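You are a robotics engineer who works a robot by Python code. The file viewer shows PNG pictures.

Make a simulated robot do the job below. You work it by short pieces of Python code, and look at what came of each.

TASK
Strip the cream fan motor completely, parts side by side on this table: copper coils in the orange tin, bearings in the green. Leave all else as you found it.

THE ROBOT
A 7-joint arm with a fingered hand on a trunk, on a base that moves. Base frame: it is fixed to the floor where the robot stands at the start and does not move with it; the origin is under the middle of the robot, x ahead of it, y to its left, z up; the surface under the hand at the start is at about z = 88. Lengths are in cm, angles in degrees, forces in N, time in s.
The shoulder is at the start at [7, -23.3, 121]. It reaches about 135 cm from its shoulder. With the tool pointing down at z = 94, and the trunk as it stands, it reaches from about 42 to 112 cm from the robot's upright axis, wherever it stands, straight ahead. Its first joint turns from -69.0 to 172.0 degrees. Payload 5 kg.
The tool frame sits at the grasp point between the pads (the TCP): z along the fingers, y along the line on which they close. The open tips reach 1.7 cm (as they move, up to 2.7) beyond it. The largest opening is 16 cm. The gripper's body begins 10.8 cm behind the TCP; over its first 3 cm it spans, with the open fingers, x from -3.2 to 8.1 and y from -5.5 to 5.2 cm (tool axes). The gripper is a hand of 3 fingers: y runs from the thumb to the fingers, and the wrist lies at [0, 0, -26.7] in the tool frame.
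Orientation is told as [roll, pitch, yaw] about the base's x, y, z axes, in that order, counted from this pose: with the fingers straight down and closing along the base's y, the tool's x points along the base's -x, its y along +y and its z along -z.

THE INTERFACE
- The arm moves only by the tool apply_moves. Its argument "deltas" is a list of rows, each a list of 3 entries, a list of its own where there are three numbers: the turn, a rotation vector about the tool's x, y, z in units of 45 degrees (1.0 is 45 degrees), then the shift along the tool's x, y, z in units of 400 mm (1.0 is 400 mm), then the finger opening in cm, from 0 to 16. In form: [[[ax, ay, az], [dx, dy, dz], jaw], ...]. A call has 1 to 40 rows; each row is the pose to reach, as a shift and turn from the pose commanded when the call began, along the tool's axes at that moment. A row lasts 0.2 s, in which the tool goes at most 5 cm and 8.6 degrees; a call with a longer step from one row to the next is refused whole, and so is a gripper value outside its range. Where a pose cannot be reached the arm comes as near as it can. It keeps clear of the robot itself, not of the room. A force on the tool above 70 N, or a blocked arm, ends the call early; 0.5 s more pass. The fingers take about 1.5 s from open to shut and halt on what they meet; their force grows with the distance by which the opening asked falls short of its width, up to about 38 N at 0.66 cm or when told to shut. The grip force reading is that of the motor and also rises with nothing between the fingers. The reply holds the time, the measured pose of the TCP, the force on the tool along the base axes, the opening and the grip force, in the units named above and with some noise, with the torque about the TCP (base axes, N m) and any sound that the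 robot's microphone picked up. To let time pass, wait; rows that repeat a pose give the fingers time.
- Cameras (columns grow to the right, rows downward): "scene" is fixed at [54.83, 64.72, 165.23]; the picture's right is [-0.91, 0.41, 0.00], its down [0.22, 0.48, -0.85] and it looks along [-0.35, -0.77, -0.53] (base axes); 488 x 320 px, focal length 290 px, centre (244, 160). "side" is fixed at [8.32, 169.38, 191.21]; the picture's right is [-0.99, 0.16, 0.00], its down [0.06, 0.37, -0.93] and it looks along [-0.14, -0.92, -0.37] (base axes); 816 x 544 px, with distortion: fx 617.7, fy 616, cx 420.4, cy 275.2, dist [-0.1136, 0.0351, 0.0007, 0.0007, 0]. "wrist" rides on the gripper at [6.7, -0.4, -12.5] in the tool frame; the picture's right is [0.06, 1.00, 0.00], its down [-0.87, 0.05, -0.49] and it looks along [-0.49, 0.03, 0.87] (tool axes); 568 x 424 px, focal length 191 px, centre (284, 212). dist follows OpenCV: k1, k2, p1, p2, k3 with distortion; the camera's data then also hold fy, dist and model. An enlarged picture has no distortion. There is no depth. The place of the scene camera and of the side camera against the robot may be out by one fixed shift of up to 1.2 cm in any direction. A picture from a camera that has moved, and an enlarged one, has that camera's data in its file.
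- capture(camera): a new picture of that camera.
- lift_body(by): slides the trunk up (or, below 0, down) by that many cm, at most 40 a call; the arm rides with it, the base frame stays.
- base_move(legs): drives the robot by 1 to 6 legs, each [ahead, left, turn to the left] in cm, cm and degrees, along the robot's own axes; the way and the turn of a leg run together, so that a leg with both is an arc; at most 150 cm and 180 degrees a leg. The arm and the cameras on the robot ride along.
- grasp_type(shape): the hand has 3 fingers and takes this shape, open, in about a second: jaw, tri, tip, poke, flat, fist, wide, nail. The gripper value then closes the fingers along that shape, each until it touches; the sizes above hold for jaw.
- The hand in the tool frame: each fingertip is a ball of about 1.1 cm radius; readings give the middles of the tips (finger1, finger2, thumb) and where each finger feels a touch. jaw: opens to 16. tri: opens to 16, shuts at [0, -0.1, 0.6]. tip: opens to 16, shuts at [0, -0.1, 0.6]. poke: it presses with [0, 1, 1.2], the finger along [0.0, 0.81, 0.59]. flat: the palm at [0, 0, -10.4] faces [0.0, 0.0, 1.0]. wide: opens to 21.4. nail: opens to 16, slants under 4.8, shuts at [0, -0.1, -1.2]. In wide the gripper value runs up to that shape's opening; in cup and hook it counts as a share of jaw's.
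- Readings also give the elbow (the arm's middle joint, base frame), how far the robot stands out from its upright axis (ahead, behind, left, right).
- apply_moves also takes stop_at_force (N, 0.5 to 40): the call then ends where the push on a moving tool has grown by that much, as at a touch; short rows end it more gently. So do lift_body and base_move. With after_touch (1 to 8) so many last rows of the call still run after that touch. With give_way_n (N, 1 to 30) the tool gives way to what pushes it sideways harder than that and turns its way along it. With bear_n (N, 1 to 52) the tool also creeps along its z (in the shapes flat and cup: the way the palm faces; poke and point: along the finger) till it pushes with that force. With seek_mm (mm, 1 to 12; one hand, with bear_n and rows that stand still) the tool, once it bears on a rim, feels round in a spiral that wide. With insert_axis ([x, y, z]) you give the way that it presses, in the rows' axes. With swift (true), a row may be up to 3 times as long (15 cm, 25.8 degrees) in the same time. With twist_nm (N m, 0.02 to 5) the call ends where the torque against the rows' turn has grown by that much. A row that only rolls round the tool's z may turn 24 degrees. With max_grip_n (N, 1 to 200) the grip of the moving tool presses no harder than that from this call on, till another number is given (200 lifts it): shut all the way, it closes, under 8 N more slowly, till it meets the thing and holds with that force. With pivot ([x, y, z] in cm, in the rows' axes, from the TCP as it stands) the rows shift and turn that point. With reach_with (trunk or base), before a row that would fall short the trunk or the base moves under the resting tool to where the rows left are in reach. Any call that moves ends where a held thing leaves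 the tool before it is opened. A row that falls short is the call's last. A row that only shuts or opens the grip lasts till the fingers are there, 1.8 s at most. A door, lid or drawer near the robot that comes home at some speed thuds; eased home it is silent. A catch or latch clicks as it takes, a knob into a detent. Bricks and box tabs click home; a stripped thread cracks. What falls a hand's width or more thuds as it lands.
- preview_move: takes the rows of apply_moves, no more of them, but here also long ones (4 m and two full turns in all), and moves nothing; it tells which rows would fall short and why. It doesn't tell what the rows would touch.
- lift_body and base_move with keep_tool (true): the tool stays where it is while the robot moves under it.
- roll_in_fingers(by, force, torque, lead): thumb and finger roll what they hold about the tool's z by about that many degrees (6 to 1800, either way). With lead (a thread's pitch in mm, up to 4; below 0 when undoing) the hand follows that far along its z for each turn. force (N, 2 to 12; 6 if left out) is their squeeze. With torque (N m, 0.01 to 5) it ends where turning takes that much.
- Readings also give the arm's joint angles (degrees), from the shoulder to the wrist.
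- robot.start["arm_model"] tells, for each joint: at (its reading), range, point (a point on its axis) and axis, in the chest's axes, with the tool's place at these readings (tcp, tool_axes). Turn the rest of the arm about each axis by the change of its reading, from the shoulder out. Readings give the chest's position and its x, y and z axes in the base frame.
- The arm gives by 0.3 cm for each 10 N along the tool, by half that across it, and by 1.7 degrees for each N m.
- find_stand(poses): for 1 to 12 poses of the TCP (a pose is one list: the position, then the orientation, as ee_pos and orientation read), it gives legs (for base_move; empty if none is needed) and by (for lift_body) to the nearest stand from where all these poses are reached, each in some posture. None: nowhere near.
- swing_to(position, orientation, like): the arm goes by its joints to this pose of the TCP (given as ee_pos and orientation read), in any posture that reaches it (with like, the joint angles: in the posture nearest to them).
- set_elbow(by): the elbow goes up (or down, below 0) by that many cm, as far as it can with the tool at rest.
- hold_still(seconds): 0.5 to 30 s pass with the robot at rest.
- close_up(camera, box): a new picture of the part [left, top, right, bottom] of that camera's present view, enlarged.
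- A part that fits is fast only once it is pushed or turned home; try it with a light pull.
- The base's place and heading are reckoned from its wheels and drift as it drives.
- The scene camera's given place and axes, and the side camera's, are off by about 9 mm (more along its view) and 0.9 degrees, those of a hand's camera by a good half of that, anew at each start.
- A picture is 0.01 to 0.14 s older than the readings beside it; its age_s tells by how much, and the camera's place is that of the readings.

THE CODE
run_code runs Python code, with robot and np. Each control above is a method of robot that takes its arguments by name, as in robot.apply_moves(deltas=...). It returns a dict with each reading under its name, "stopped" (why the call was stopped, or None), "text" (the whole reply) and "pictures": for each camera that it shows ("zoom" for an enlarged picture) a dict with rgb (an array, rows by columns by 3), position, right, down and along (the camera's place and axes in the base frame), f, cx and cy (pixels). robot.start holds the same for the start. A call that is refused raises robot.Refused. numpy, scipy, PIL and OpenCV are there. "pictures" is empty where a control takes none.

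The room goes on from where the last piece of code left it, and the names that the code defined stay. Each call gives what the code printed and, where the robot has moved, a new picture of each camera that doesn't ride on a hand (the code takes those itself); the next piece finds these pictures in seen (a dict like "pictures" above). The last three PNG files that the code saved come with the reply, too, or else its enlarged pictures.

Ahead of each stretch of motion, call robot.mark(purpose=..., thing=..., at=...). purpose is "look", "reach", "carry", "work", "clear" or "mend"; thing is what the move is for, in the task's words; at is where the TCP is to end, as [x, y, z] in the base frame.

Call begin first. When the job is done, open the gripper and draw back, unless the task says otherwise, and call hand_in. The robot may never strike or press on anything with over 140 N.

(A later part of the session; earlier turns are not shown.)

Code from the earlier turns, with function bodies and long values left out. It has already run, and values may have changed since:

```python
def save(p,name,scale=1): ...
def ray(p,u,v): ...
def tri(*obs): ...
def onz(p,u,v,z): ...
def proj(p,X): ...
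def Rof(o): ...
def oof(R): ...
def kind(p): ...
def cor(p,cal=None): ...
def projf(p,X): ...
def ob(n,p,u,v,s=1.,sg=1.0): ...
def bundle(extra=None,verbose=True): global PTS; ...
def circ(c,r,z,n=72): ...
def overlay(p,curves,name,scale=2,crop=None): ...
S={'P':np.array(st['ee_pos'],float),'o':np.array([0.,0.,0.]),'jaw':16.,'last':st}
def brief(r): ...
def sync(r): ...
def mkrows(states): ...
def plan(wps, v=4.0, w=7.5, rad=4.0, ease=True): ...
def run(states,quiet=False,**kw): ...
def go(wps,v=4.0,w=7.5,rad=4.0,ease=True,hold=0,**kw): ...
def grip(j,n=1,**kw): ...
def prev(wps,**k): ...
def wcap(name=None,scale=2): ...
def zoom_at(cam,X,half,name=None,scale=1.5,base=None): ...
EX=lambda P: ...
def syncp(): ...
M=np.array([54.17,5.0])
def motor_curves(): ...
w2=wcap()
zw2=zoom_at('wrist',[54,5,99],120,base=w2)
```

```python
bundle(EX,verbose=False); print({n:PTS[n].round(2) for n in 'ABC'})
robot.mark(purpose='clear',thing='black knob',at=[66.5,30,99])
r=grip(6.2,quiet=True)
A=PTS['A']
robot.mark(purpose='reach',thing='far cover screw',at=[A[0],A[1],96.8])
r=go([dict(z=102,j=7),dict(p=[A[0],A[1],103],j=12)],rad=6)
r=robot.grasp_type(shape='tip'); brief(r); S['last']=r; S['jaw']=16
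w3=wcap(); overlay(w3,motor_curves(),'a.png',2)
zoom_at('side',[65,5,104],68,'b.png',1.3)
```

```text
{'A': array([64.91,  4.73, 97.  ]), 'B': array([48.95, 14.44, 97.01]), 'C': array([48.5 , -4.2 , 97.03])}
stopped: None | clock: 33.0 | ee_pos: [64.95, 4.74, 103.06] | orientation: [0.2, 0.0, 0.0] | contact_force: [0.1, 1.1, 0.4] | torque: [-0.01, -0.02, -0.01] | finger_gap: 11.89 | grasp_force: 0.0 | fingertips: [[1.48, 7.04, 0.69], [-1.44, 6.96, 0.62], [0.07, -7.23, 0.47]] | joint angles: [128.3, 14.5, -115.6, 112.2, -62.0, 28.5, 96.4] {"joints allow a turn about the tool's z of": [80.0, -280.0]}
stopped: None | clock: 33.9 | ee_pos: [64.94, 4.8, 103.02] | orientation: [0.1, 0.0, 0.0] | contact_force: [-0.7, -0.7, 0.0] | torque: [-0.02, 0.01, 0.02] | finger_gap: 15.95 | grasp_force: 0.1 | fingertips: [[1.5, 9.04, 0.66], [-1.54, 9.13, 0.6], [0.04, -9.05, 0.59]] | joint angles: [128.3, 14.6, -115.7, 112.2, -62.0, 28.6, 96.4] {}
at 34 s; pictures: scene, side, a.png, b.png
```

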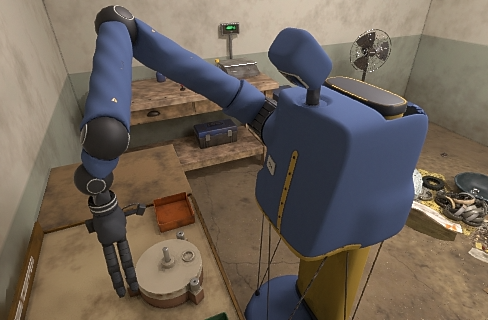

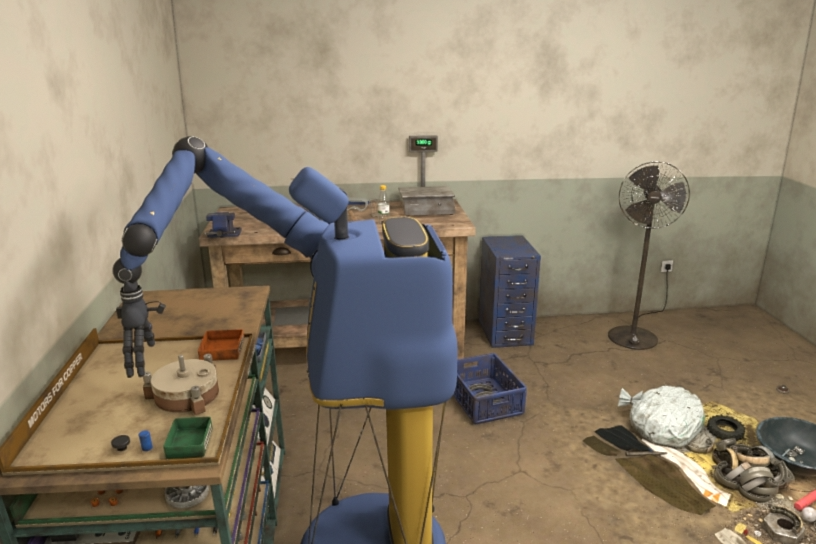

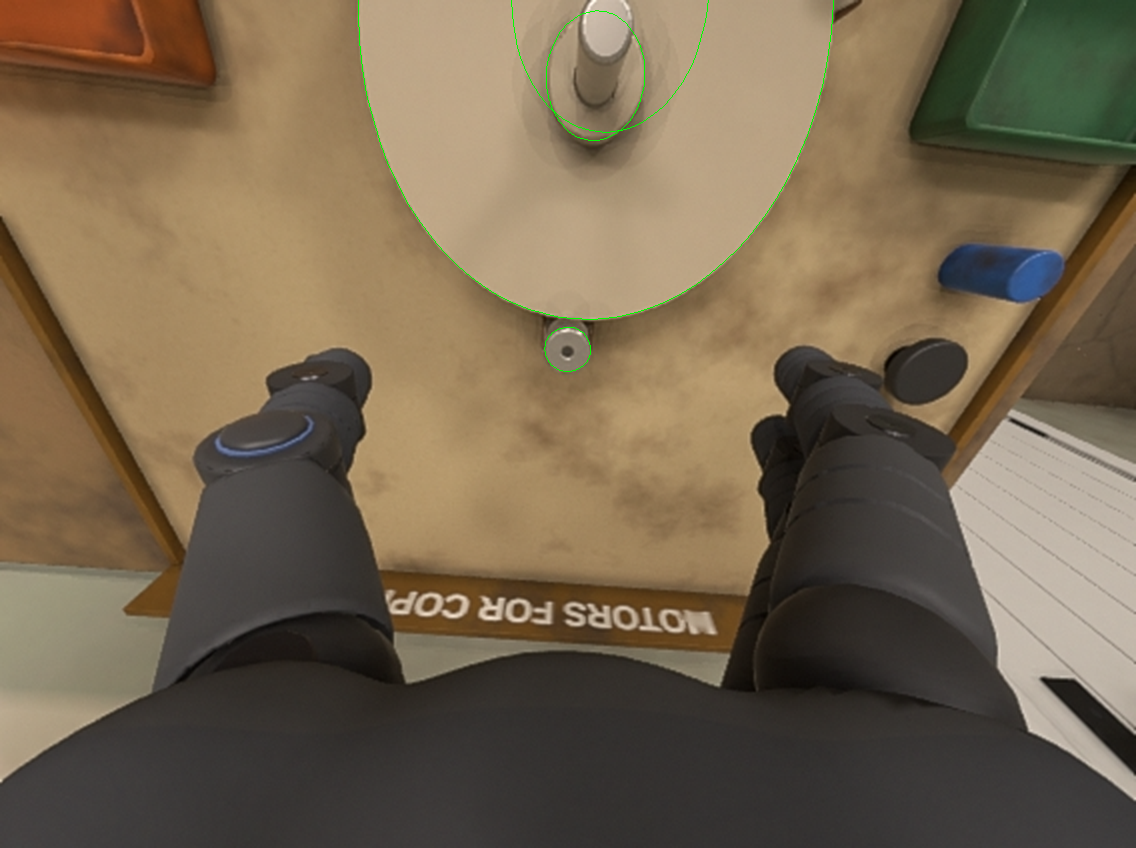

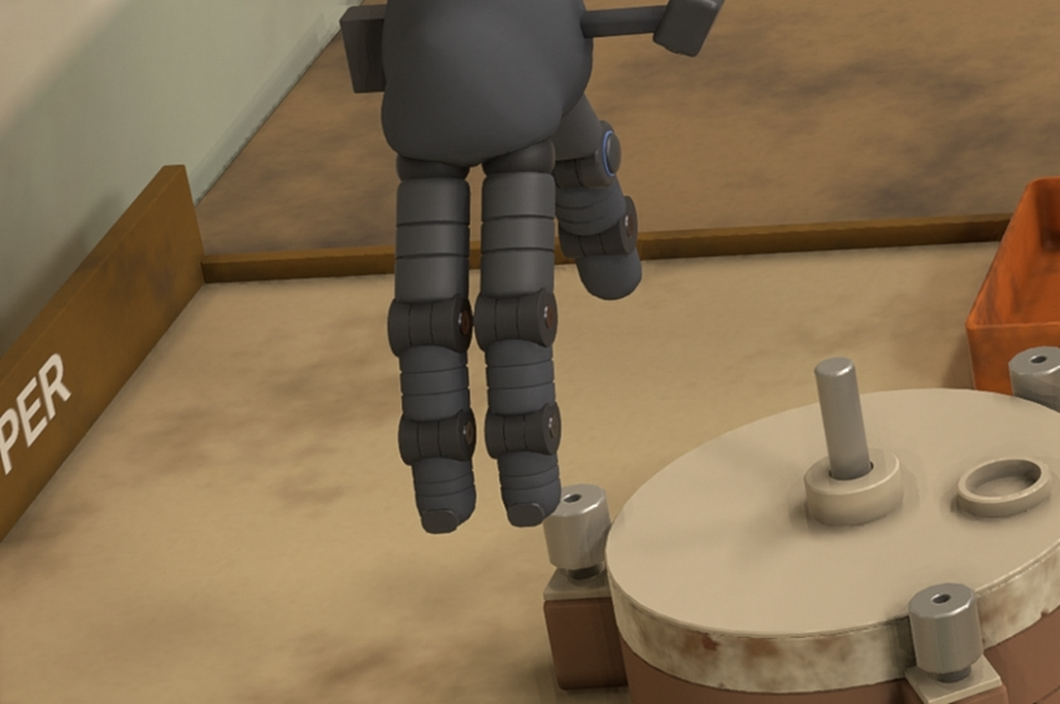

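```python
syncp()
r=go([dict(p=[64.95,4.75,99.3],yaw=0,j=4.4)],v=2.5)
w4=wcap(); overlay(w4,motor_curves(),'a.png',2)
zoom_at('side',[65,5,100],68,'b.png',1.3)
```

```text
stopped: None | clock: 36.2 | ee_pos: [64.93, 4.69, 99.44] | orientation: [0.1, 0.0, 0.0] | contact_force: [0.0, 0.2, -0.4] | torque: [-0.02, -0.01, 0.0] | finger_gap: 4.7 | grasp_force: 12.3 | fingertips: [[1.5, 3.13, 0.63], [-1.56, 3.08, 0.63], [0.02, -3.74, 0.54]] | joint angles: [126.0, 14.0, -117.0, 113.0, -60.6, 25.4, 97.3] {"joints allow a turn about the tool's z of": [80.0, -280.0]}
at 36 s; pictures: scene, side, a.png, b.png
```

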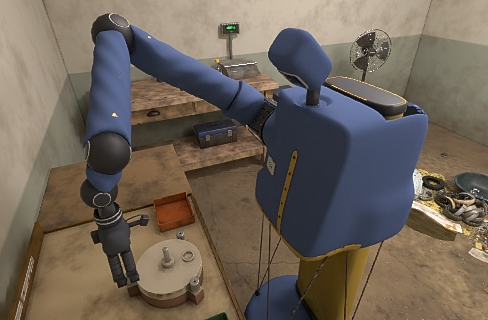

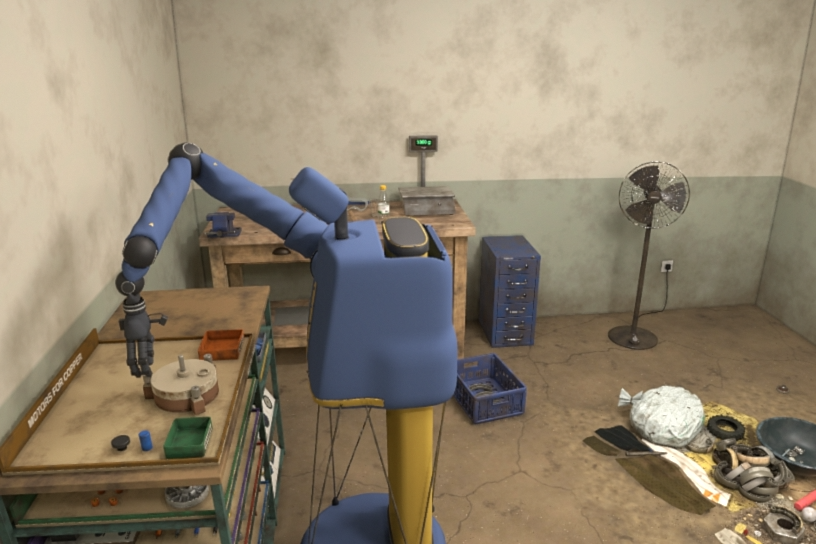

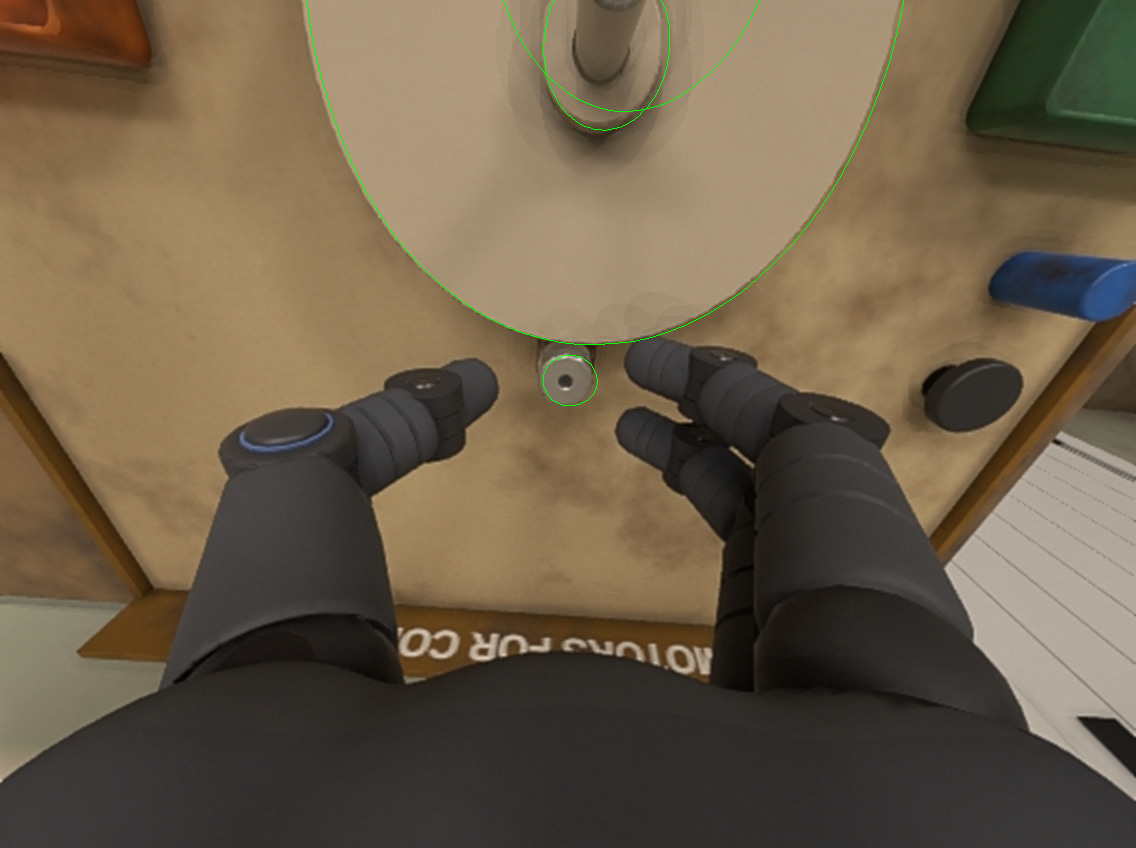

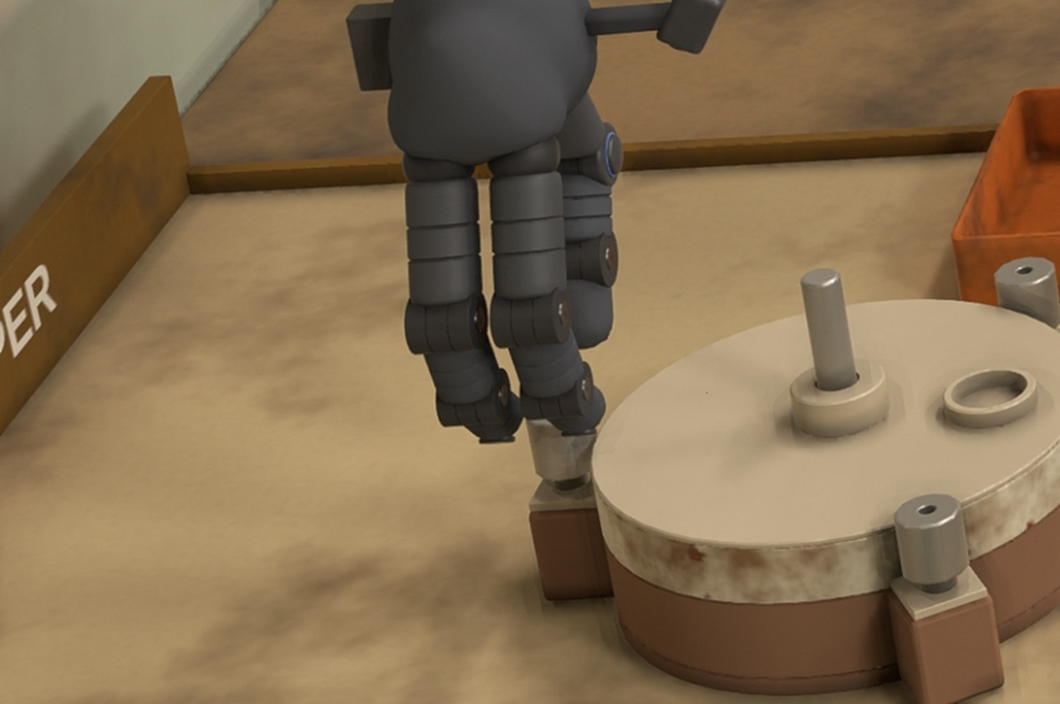

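```python
zw4=zoom_at('wrist',PTS['A'],48,base=w4); 
print(onz(cor(w4),566/2,380.5/2,97.0),onz(cor(w3),567.5/2,351/2,97.0))
syncp()
r=go([dict(p=[64.95,4.66,98.2],yaw=-22,j=3.4,r=0.5),dict(z=97.2)],v=1.0)
r=grip(0,max_grip_n=14)
w5=wcap(); zoom_at('wrist',PTS['A'],70,'a.png',2,base=w5)
zoom_at('side',[65,5,97],68,'b.png',1.3);zoom_at('scene',[65,5,97],41,'c.png',2)
```

```text
[64.88  4.55 97.  ] [64.97  4.72 97.  ]
stopped: None | clock: 37.5 | ee_pos: [65.02, 4.78, 97.1] | orientation: [-0.4, 0.1, -22.1] | contact_force: [2.5, -0.7, 2.2] | torque: [-0.09, 0.04, 0.07] | finger_gap: 3.34 | grasp_force: 0.0 | fingertips: [[1.44, 2.86, 0.67], [-1.51, 2.83, 0.65], [0.04, -2.84, 0.49]] | joint angles: [122.8, 14.3, -115.8, 112.8, -62.5, 23.0, 118.8] {'touch': [None, None, [0.8, -3.14, 1.24]], "joints allow a turn about the tool's z of": [50.0, -300.0]}
stopped: None | clock: 38.8 | ee_pos: [65.05, 4.9, 97.21] | orientation: [-0.3, 0.1, -22.1] | contact_force: [2.2, 1.3, 2.0] | torque: [0.0, -0.03, -0.03] | finger_gap: 1.44 | grasp_force: 10.0 | fingertips: [[1.49, 1.42, 0.7], [-1.52, 1.67, 0.63], [0.04, -2.39, 0.51]] | joint angles: [122.8, 14.3, -115.7, 112.7, -62.5, 22.9, 118.8] {'mean force': [2.16, -0.87, 1.89], 'touch': [[1.78, 0.95, 1.06], None, [0.51, -1.9, 0.91]], "joints allow a turn about the tool's z of": [50.0, -300.0]}
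at 39 s; pictures: scene, side, a.png, b.png, c.png
```

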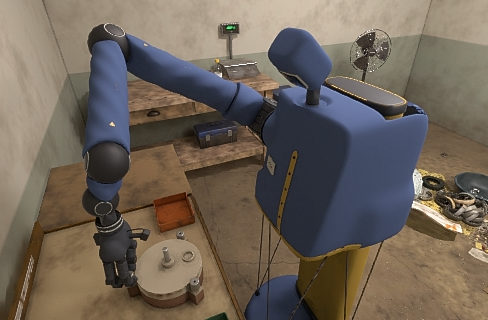

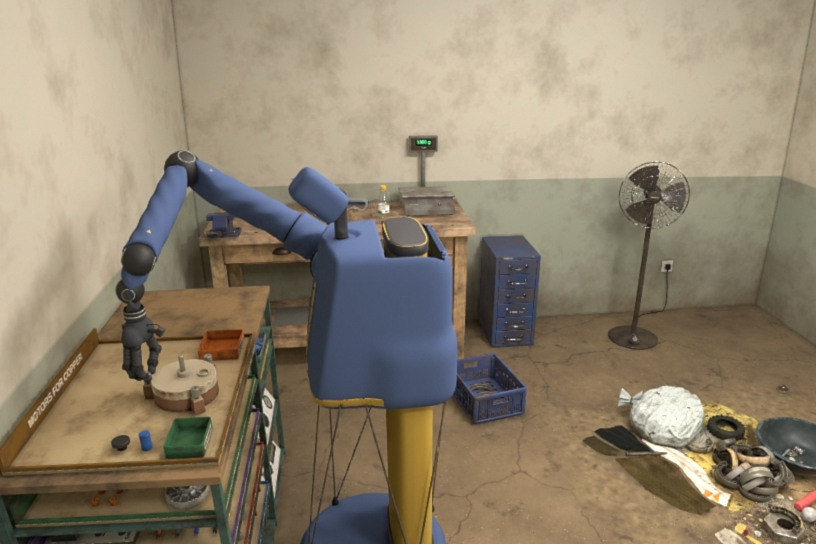

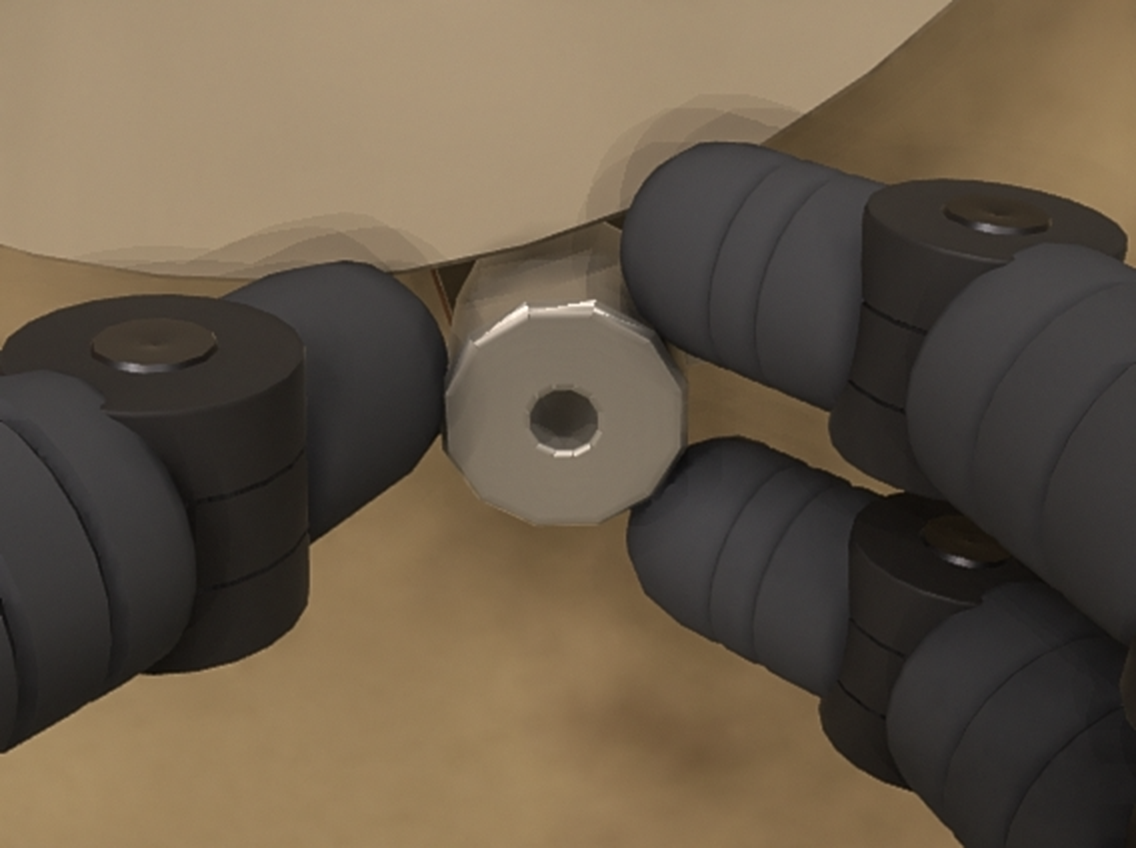

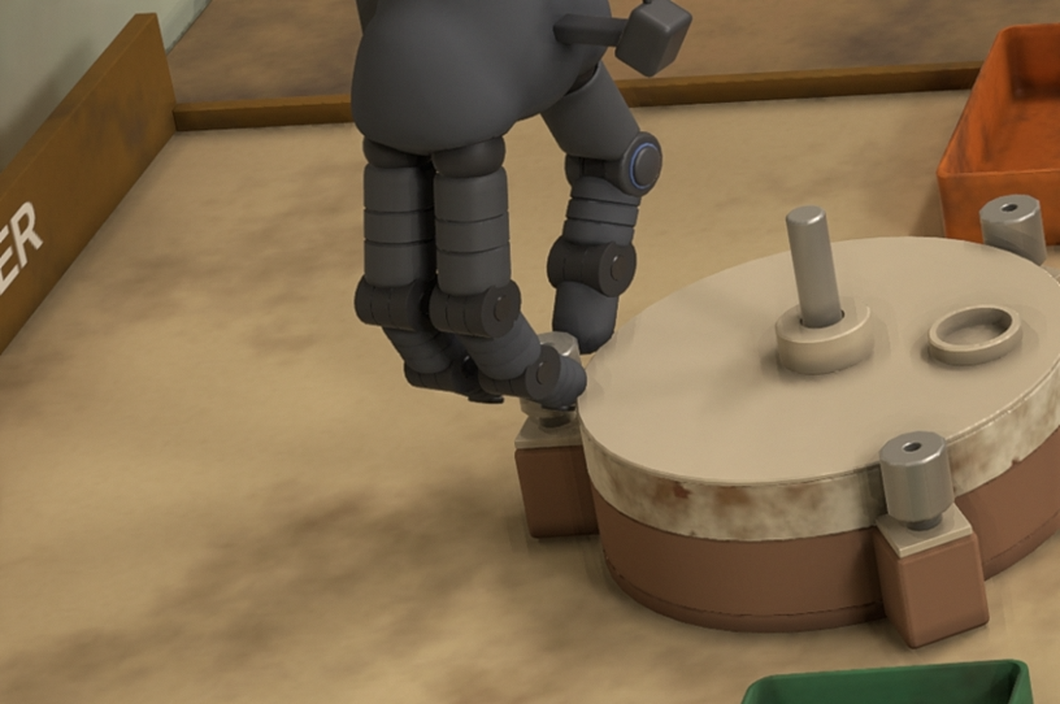

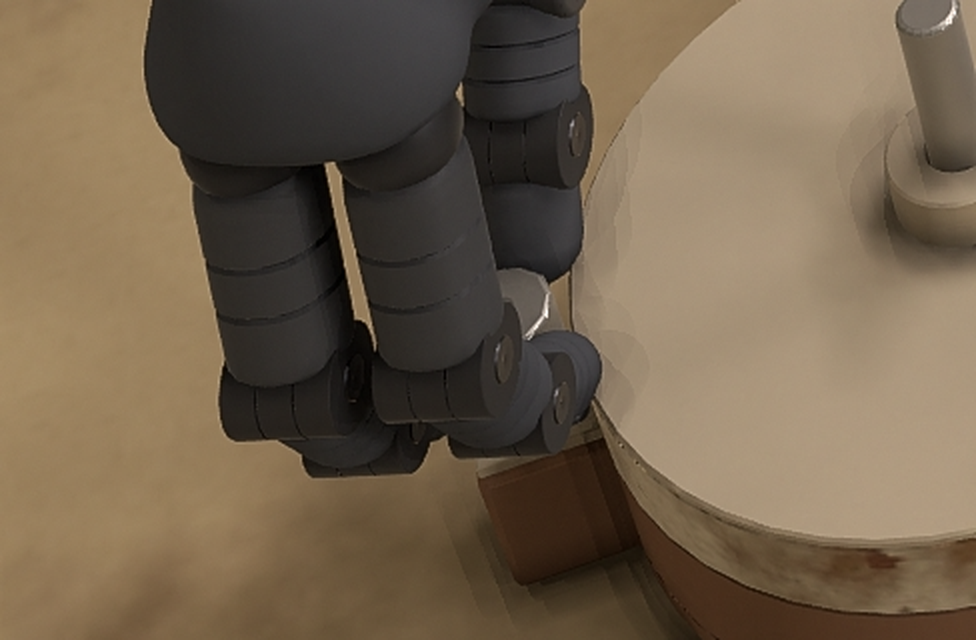

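```python
robot.mark(purpose='work',thing='far cover screw: light pull',at=[64.95,4.66,98.4])
r=go([dict(z=98.4)],v=0.2,ease=False,stop_at_force=8)
print(r['text'])
w6=wcap(); zoom_at('wrist',PTS['A'],70,'a.png',2,base=w6)
zoom_at('side',[65,5,97],68,'b.png',1.3)
```

```text
stopped: stopped in row 4: the force on the tool changed by as much as was asked; the commanded pose now lies on the row's line, as far along as the tool got | clock: 40.2 | ee_pos: [65.05, 4.71, 97.14] | orientation: [-0.1, 0.1, -22.1] | contact_force: [3.7, 0.3, 0.4] | torque: [0.07, -0.04, -0.07] | finger_gap: 1.32 | grasp_force: 13.8 | fingertips: [[1.51, 1.36, 0.68], [-1.49, 1.5, 0.63], [0.03, -2.11, 0.51]] | joint angles: [122.7, 14.5, -115.6, 112.9, -62.6, 22.8, 118.9] {'touch': [[1.38, 0.88, 1.05], [-0.91, 0.92, 0.54], [0.1, -1.18, 0.44]], "joints allow a turn about the tool's z of": [50.0, -300.0], 'stopped in row 4': "the force on the tool changed by as much as was asked; the commanded pose now lies on the row's line, as far along as the tool got"}
clock: 40.2
ee_pos: [65.05, 4.71, 97.14]
orientation: [-0.1, 0.1, -22.1]
contact_force: [3.7, 0.3, 0.4]
torque: [0.07, -0.04, -0.07]
finger_gap: 1.32
grasp_force: 13.8
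shape: tip
fingertips: [[1.51, 1.36, 0.68], [-1.49, 1.5, 0.63], [0.03, -2.11, 0.51]]
touch: [[1.38, 0.88, 1.05], [-0.91, 0.92, 0.54], [0.1, -1.18, 0.44]]
joint angles: [122.7, 14.5, -115.6, 112.9, -62.6, 22.8, 118.9]
elbow: [54.14, -34.16, 149.52]
joints allow a turn about the tool's z of: [50.0, -300.0]
trunk travel left (down, up): [-60.0, 34.0]
robot x, y, heading: [0.07, 0.25, 0.1]
stands out: [70.4, 28.0, 28.0, 42.8]
chest position: [0.6, -0.18, 120.87]
chest axes: [[1.0, 0.0, -0.0049], [0.0, 1.0, 0.0021], [0.0049, -0.0021, 1.0]]
stopped in row 4: the force on the tool changed by as much as was asked; the commanded pose now lies on the row's line, as far along as the tool got
at 40 s; pictures: scene, side, a.png, b.png
```

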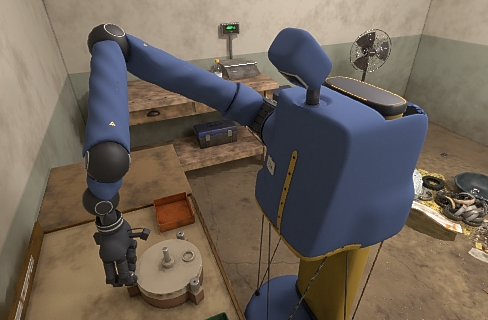

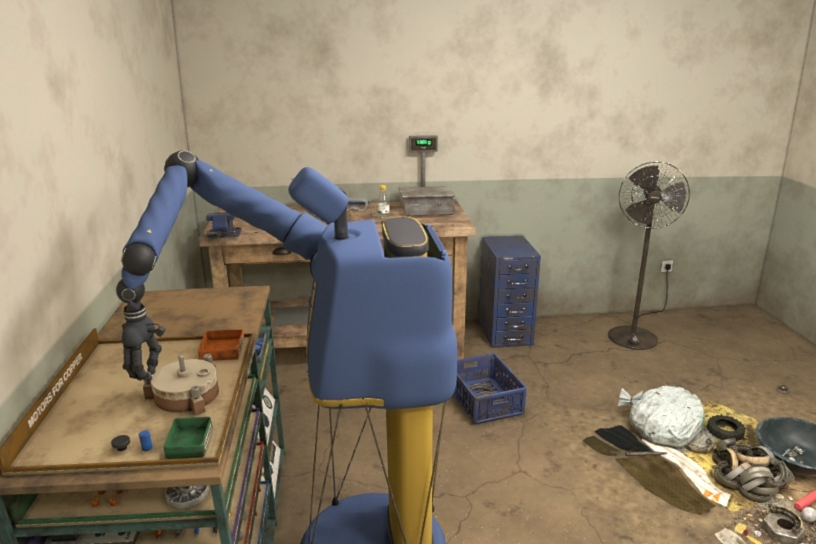

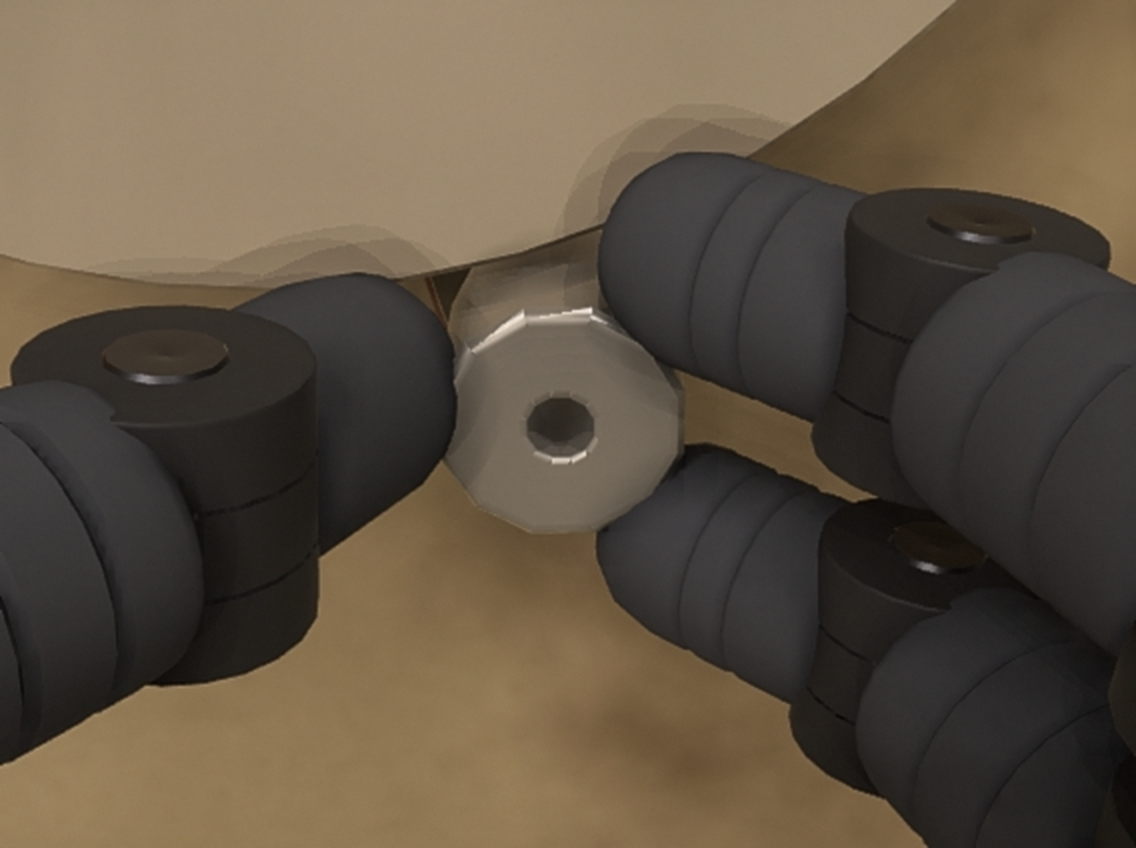

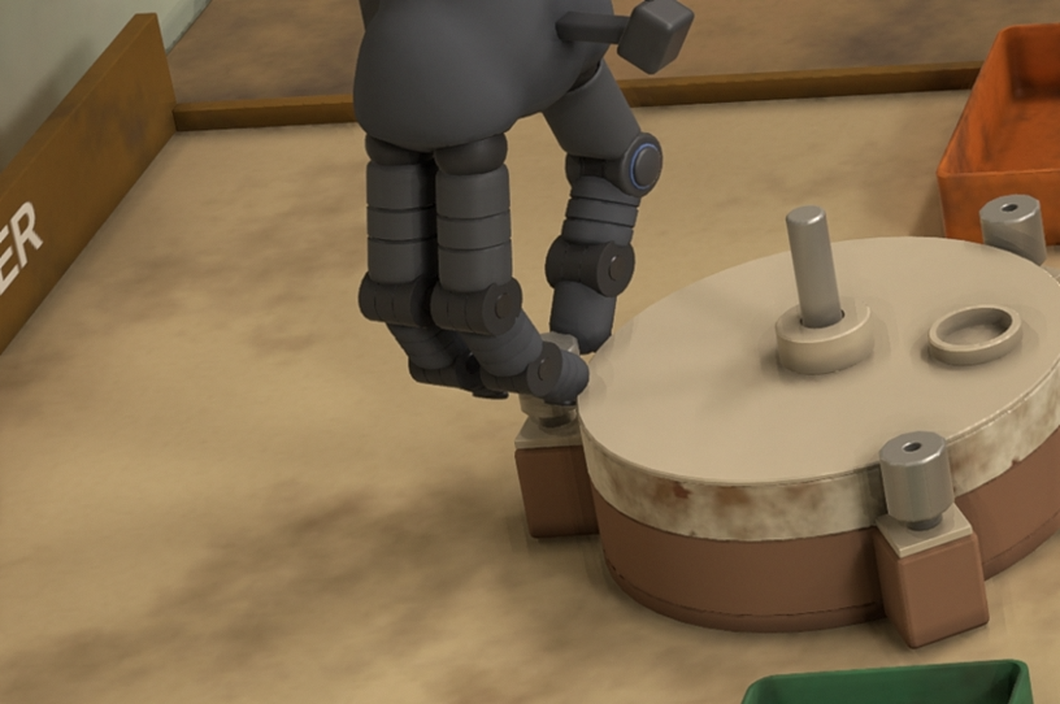

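```python
robot.mark(purpose='work',thing='far cover screw: unscrew',at=[65.0,4.7,97.4])
r=robot.roll_in_fingers(by=-40,force=8,lead=-2); print(r['text']); S['last']=r; sync(r); S['jaw']=r['finger_gap']
w7=wcap(); zoom_at('wrist',PTS['A'],70,'a.png',2,base=w7)
zoom_at('side',[65,5,97],68,'b.png',1.3)
```

```text
clock: 52.8
ee_pos: [66.08, 4.93, 97.53]
orientation: [0.4, -0.5, 16.3]
contact_force: [11.2, -0.5, 0.3]
mean force: [8.89, 0.3, 0.4]
torque: [-0.02, -0.16, -0.18]
finger_gap: 1.74
grasp_force: 0.1
shape: tip
fingertips: [[1.42, 2.17, 0.7], [-1.54, 0.49, 0.15], [0.04, -1.95, 0.36]]
touch: [[2.01, 2.33, 1.49], -, [0.25, -1.0, 0.56]]
joint angles: [115.8, 16.9, -106.3, 111.1, -72.9, 19.1, 77.4]
elbow: [57.09, -36.24, 143.41]
trunk travel left (down, up): [-60.0, 34.0]
robot x, y, heading: [0.07, 0.25, 0.1]
stands out: [70.9, 28.0, 28.0, 44.5]
chest position: [0.58, -0.28, 120.93]
chest axes: [[1.0, 0.0, -0.0056], [0.0, 1.0, 0.0023], [0.0056, -0.0023, 1.0]]
fingers rolled: -40.0
strokes: 2
at 53 s; pictures: scene, side, a.png, b.png
```

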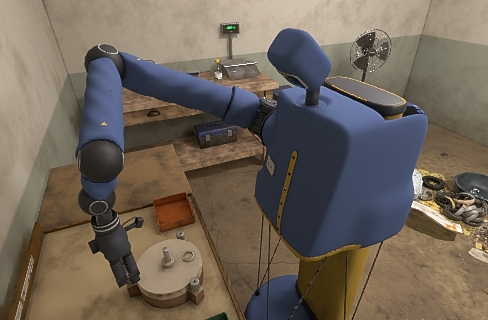

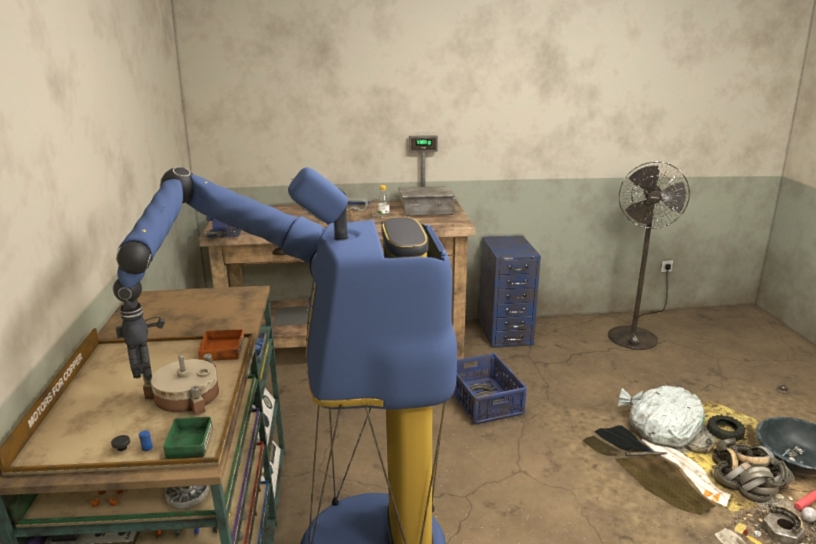

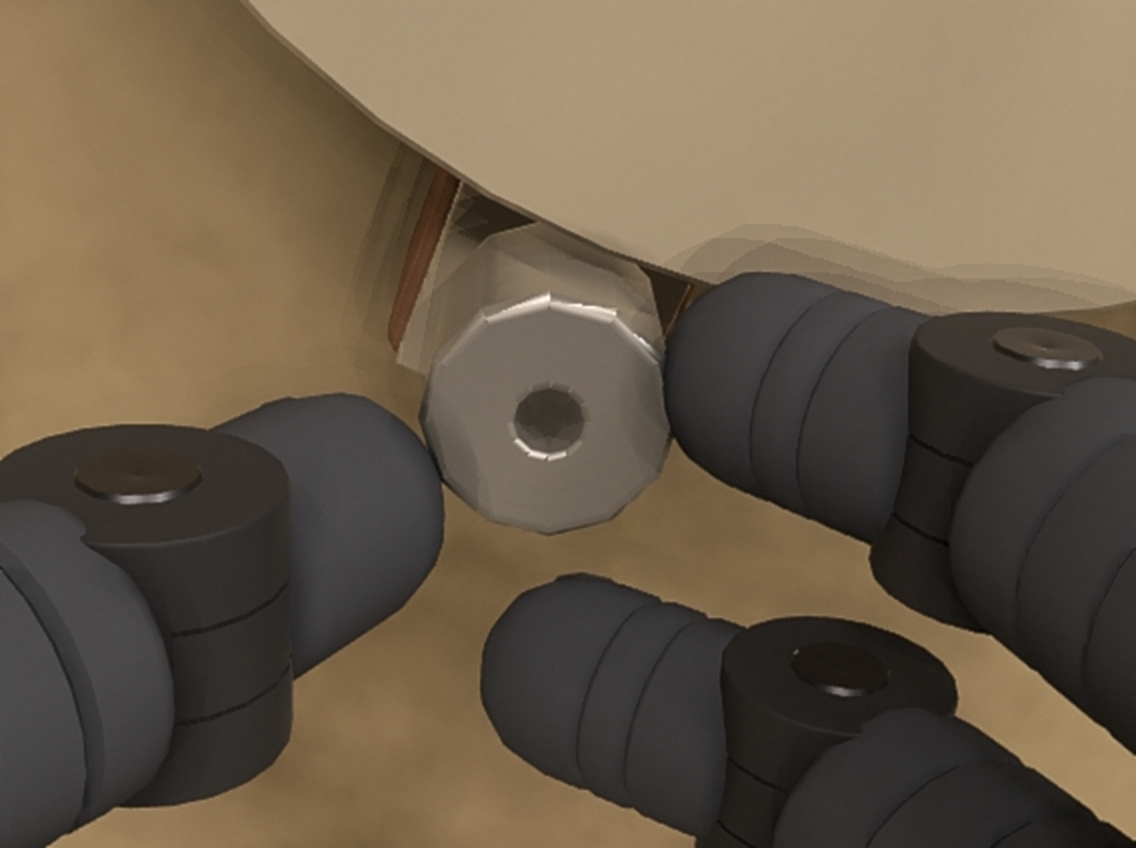

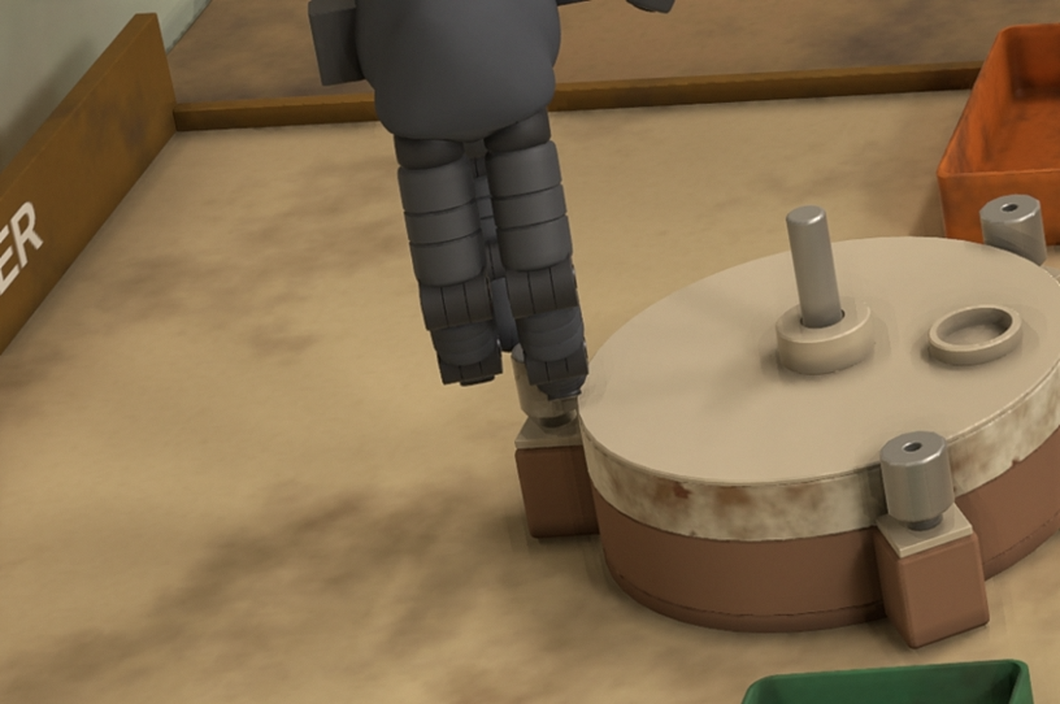

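```python
robot.mark(purpose='mend',thing='far cover screw: grip it higher, clear of the cover rim',at=[64.95,4.65,97.7])
S['P']=S['P']-np.array([0.13,0,0]); S['jaw']=2.0
r=go([dict(p=[66.0,4.9,98.0],o=[0,0,14],j=3.8),dict(p=[64.95,4.65,98.3],yaw=0),dict(p=[64.95,4.65,98.1],yaw=-65)],v=0.6,w=8.4,rad=0.3,ease=False)
w8=wcap(); zw8=zoom_at('wrist',PTS['A'],70,base=w8); overlay(zw8,[circ(PTS['A'],1.2,97),PTS['A'],circ(M,9.35,96)],'a.png',2)
zs8=zoom_at('side',[65,5,97],68,'b.png',1.3)
```

```text
stopped: None | clock: 55.6 | ee_pos: [64.87, 4.85, 98.16] | orientation: [-0.2, 0.2, -64.5] | contact_force: [-0.5, 0.0, 0.1] | torque: [-0.05, 0.05, -0.01] | finger_gap: 3.8 | grasp_force: 0.0 | fingertips: [[1.45, 2.97, 0.63], [-1.53, 2.87, 0.67], [0.03, -3.04, 0.52]] | joint angles: [118.9, 16.4, -109.3, 112.4, -69.6, 21.6, 159.6] {"joints allow a turn about the tool's z of": [10.0, -340.0]}
at 56 s; pictures: scene, side, a.png, b.png
```

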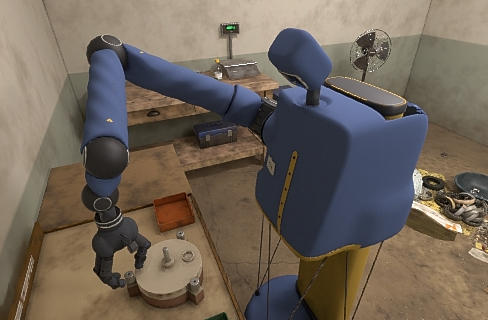

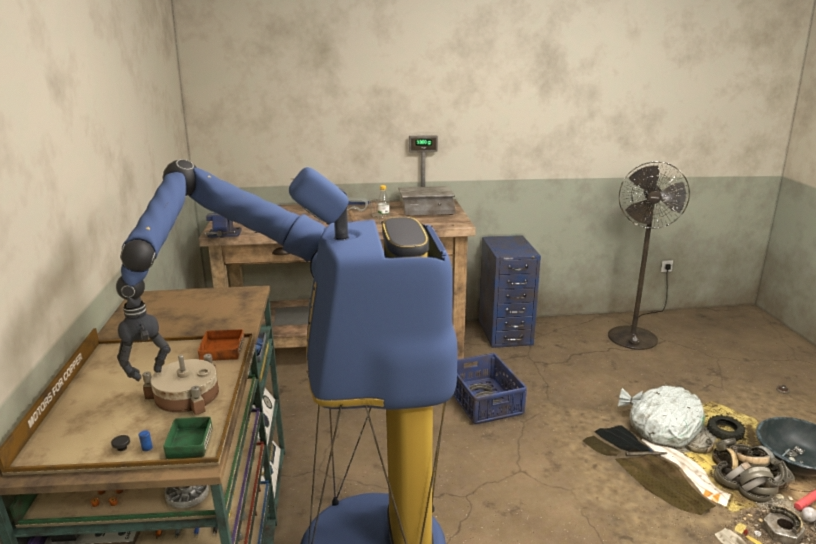

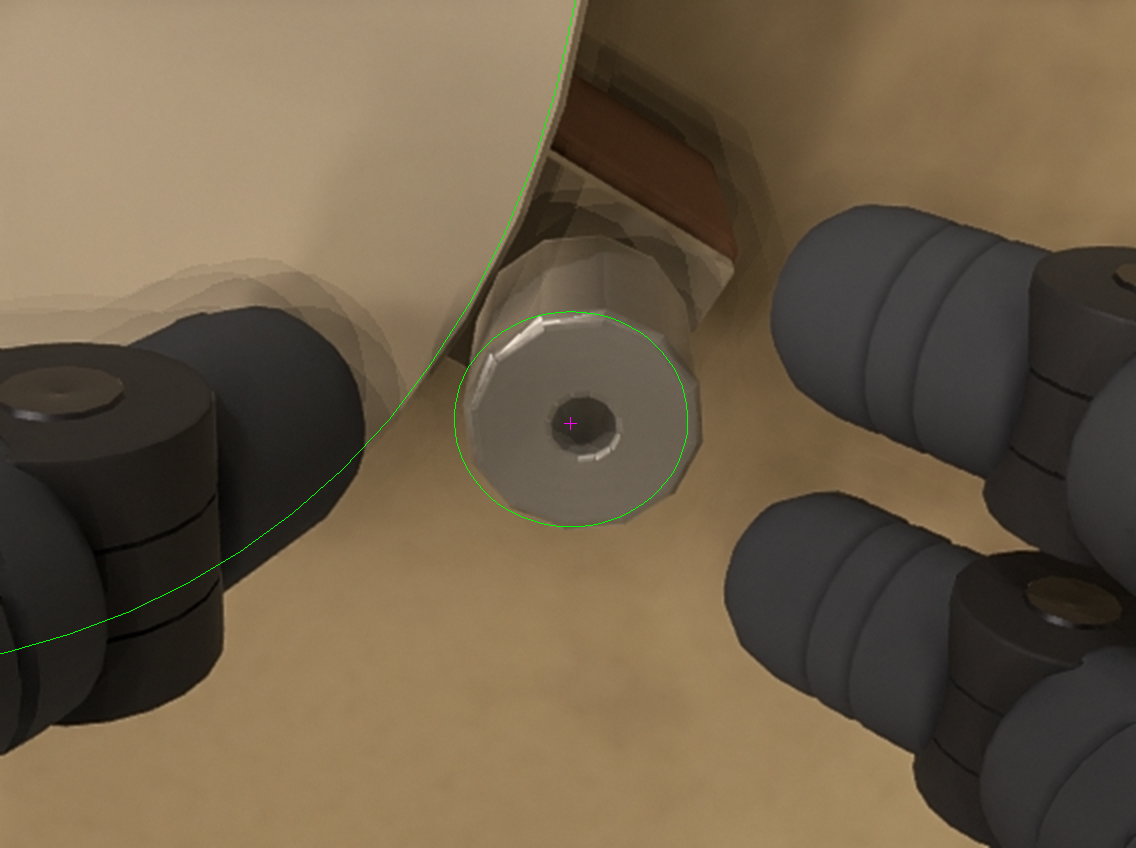

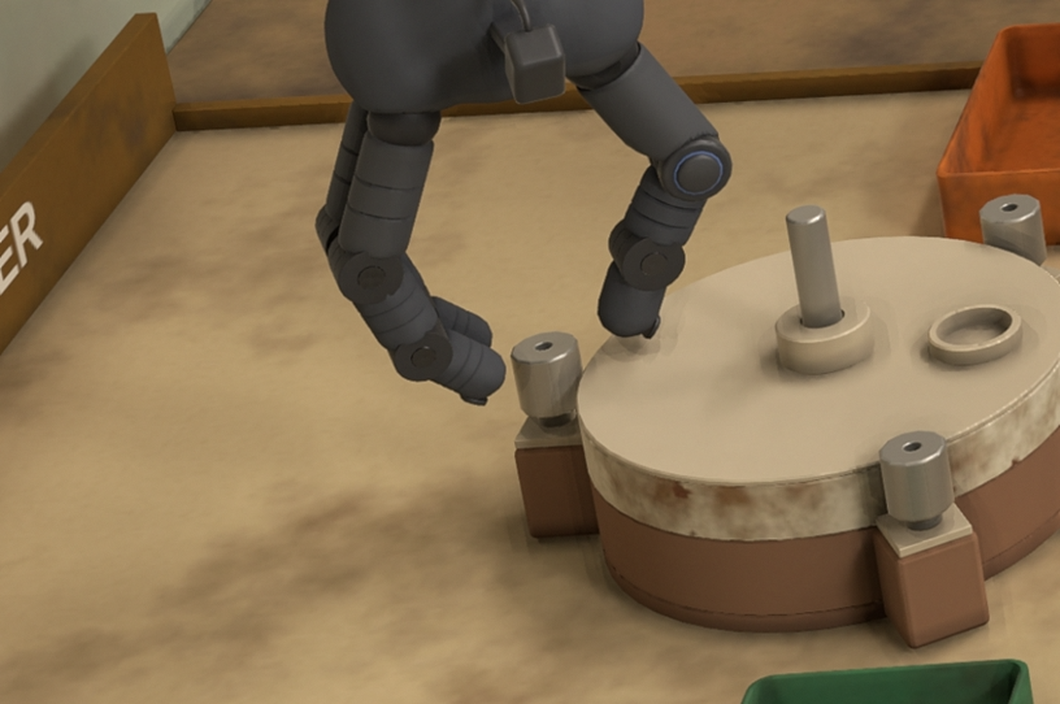

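```python
A=np.array([65.0,4.72,97.0])
print(onz(cor(zw8),584/2,425/2,97.0))
sync(r); S['o']=np.array([-0.2,0.2,-64.5])
robot.mark(purpose='work',thing='far cover screw: unscrew',at=[65.0,4.72,97.7])
r=go([dict(p=[A[0],A[1],97.66],yaw=-64.5,j=3.0)],v=0.5,ease=False,quiet=True)
r=grip(0,max_grip_n=16)
def spin(dyaw,dz=0.,j=None,step=16.,**kw):
    n=int(np.ceil(abs(dyaw)/step))+2
    wts=np.ones(n); wts[0]=wts[-1]=0.35; wts[1]=wts[-2]=0.7
    t=np.cumsum(wts)/wts.sum()
    jj=S['jaw'] if j is None else j
    rows=[[[0,0,-dyaw*a/45],[0,0,-dz*a/40],float(jj)] for a in t]
    y0=S['o'][2]
    r=robot.apply_moves(deltas=rows,**kw); S['last']=r; S['jaw']=jj
    if r['stopped']: sync(r)
    else: S['o']=S['o']+[0,0,dyaw]; S['P']=S['P']+[0,0,dz]
    brief(r); return r
r=spin(150,0,step=12,twist_nm=0.6)
w9=wcap(); zw9=zoom_at('wrist',PTS['A'],70,base=w9); overlay(zw9,[circ(A,1.2,97),A,circ(M,9.35,96)],'a.png',2)
zs9=zoom_at('side',[65,5,97],68,'b.png',1.3); zoom_at('scene',[65,5,97],41,'c.png',2)
```

```text
[65.04  4.78 97.  ]
stopped: None | clock: 57.7 | ee_pos: [64.99, 4.58, 97.65] | orientation: [-0.3, 0.2, -64.4] | contact_force: [-1.7, -0.7, 2.5] | torque: [-0.02, 0.03, 0.01] | finger_gap: 1.83 | grasp_force: 15.8 | fingertips: [[1.43, 1.69, 0.48], [-1.48, 1.45, 0.53], [-0.03, -1.77, 0.31]] | joint angles: [118.5, 16.4, -109.5, 112.3, -69.5, 21.3, 159.3] {'mean force': [-1.32, -1.26, 1.67], 'touch': [[1.02, 1.08, 0.78], [-0.93, 1.0, 0.71], [0.14, -0.96, 0.74]], "joints allow a turn about the tool's z of": [10.0, -340.0]}
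stopped: None | clock: 61.3 | ee_pos: [65.13, 4.49, 97.83] | orientation: [0.1, 0.1, 85.5] | contact_force: [5.1, -1.7, 4.0] | torque: [-0.02, -0.04, -0.08] | finger_gap: 1.76 | grasp_force: 5.1 | fingertips: [[1.47, 1.64, 0.53], [-1.52, 1.68, 0.6], [0.04, -2.04, 0.42]] | joint angles: [128.4, 12.1, -122.3, 113.4, -54.6, 25.7, 13.2] {'touch': [None, [-1.02, 0.99, 0.75], [-0.03, -1.17, 0.76]], "joints allow a turn about the tool's z of": [160.0, -190.0]}
at 61 s; pictures: scene, side, a.png, b.png, c.png
```

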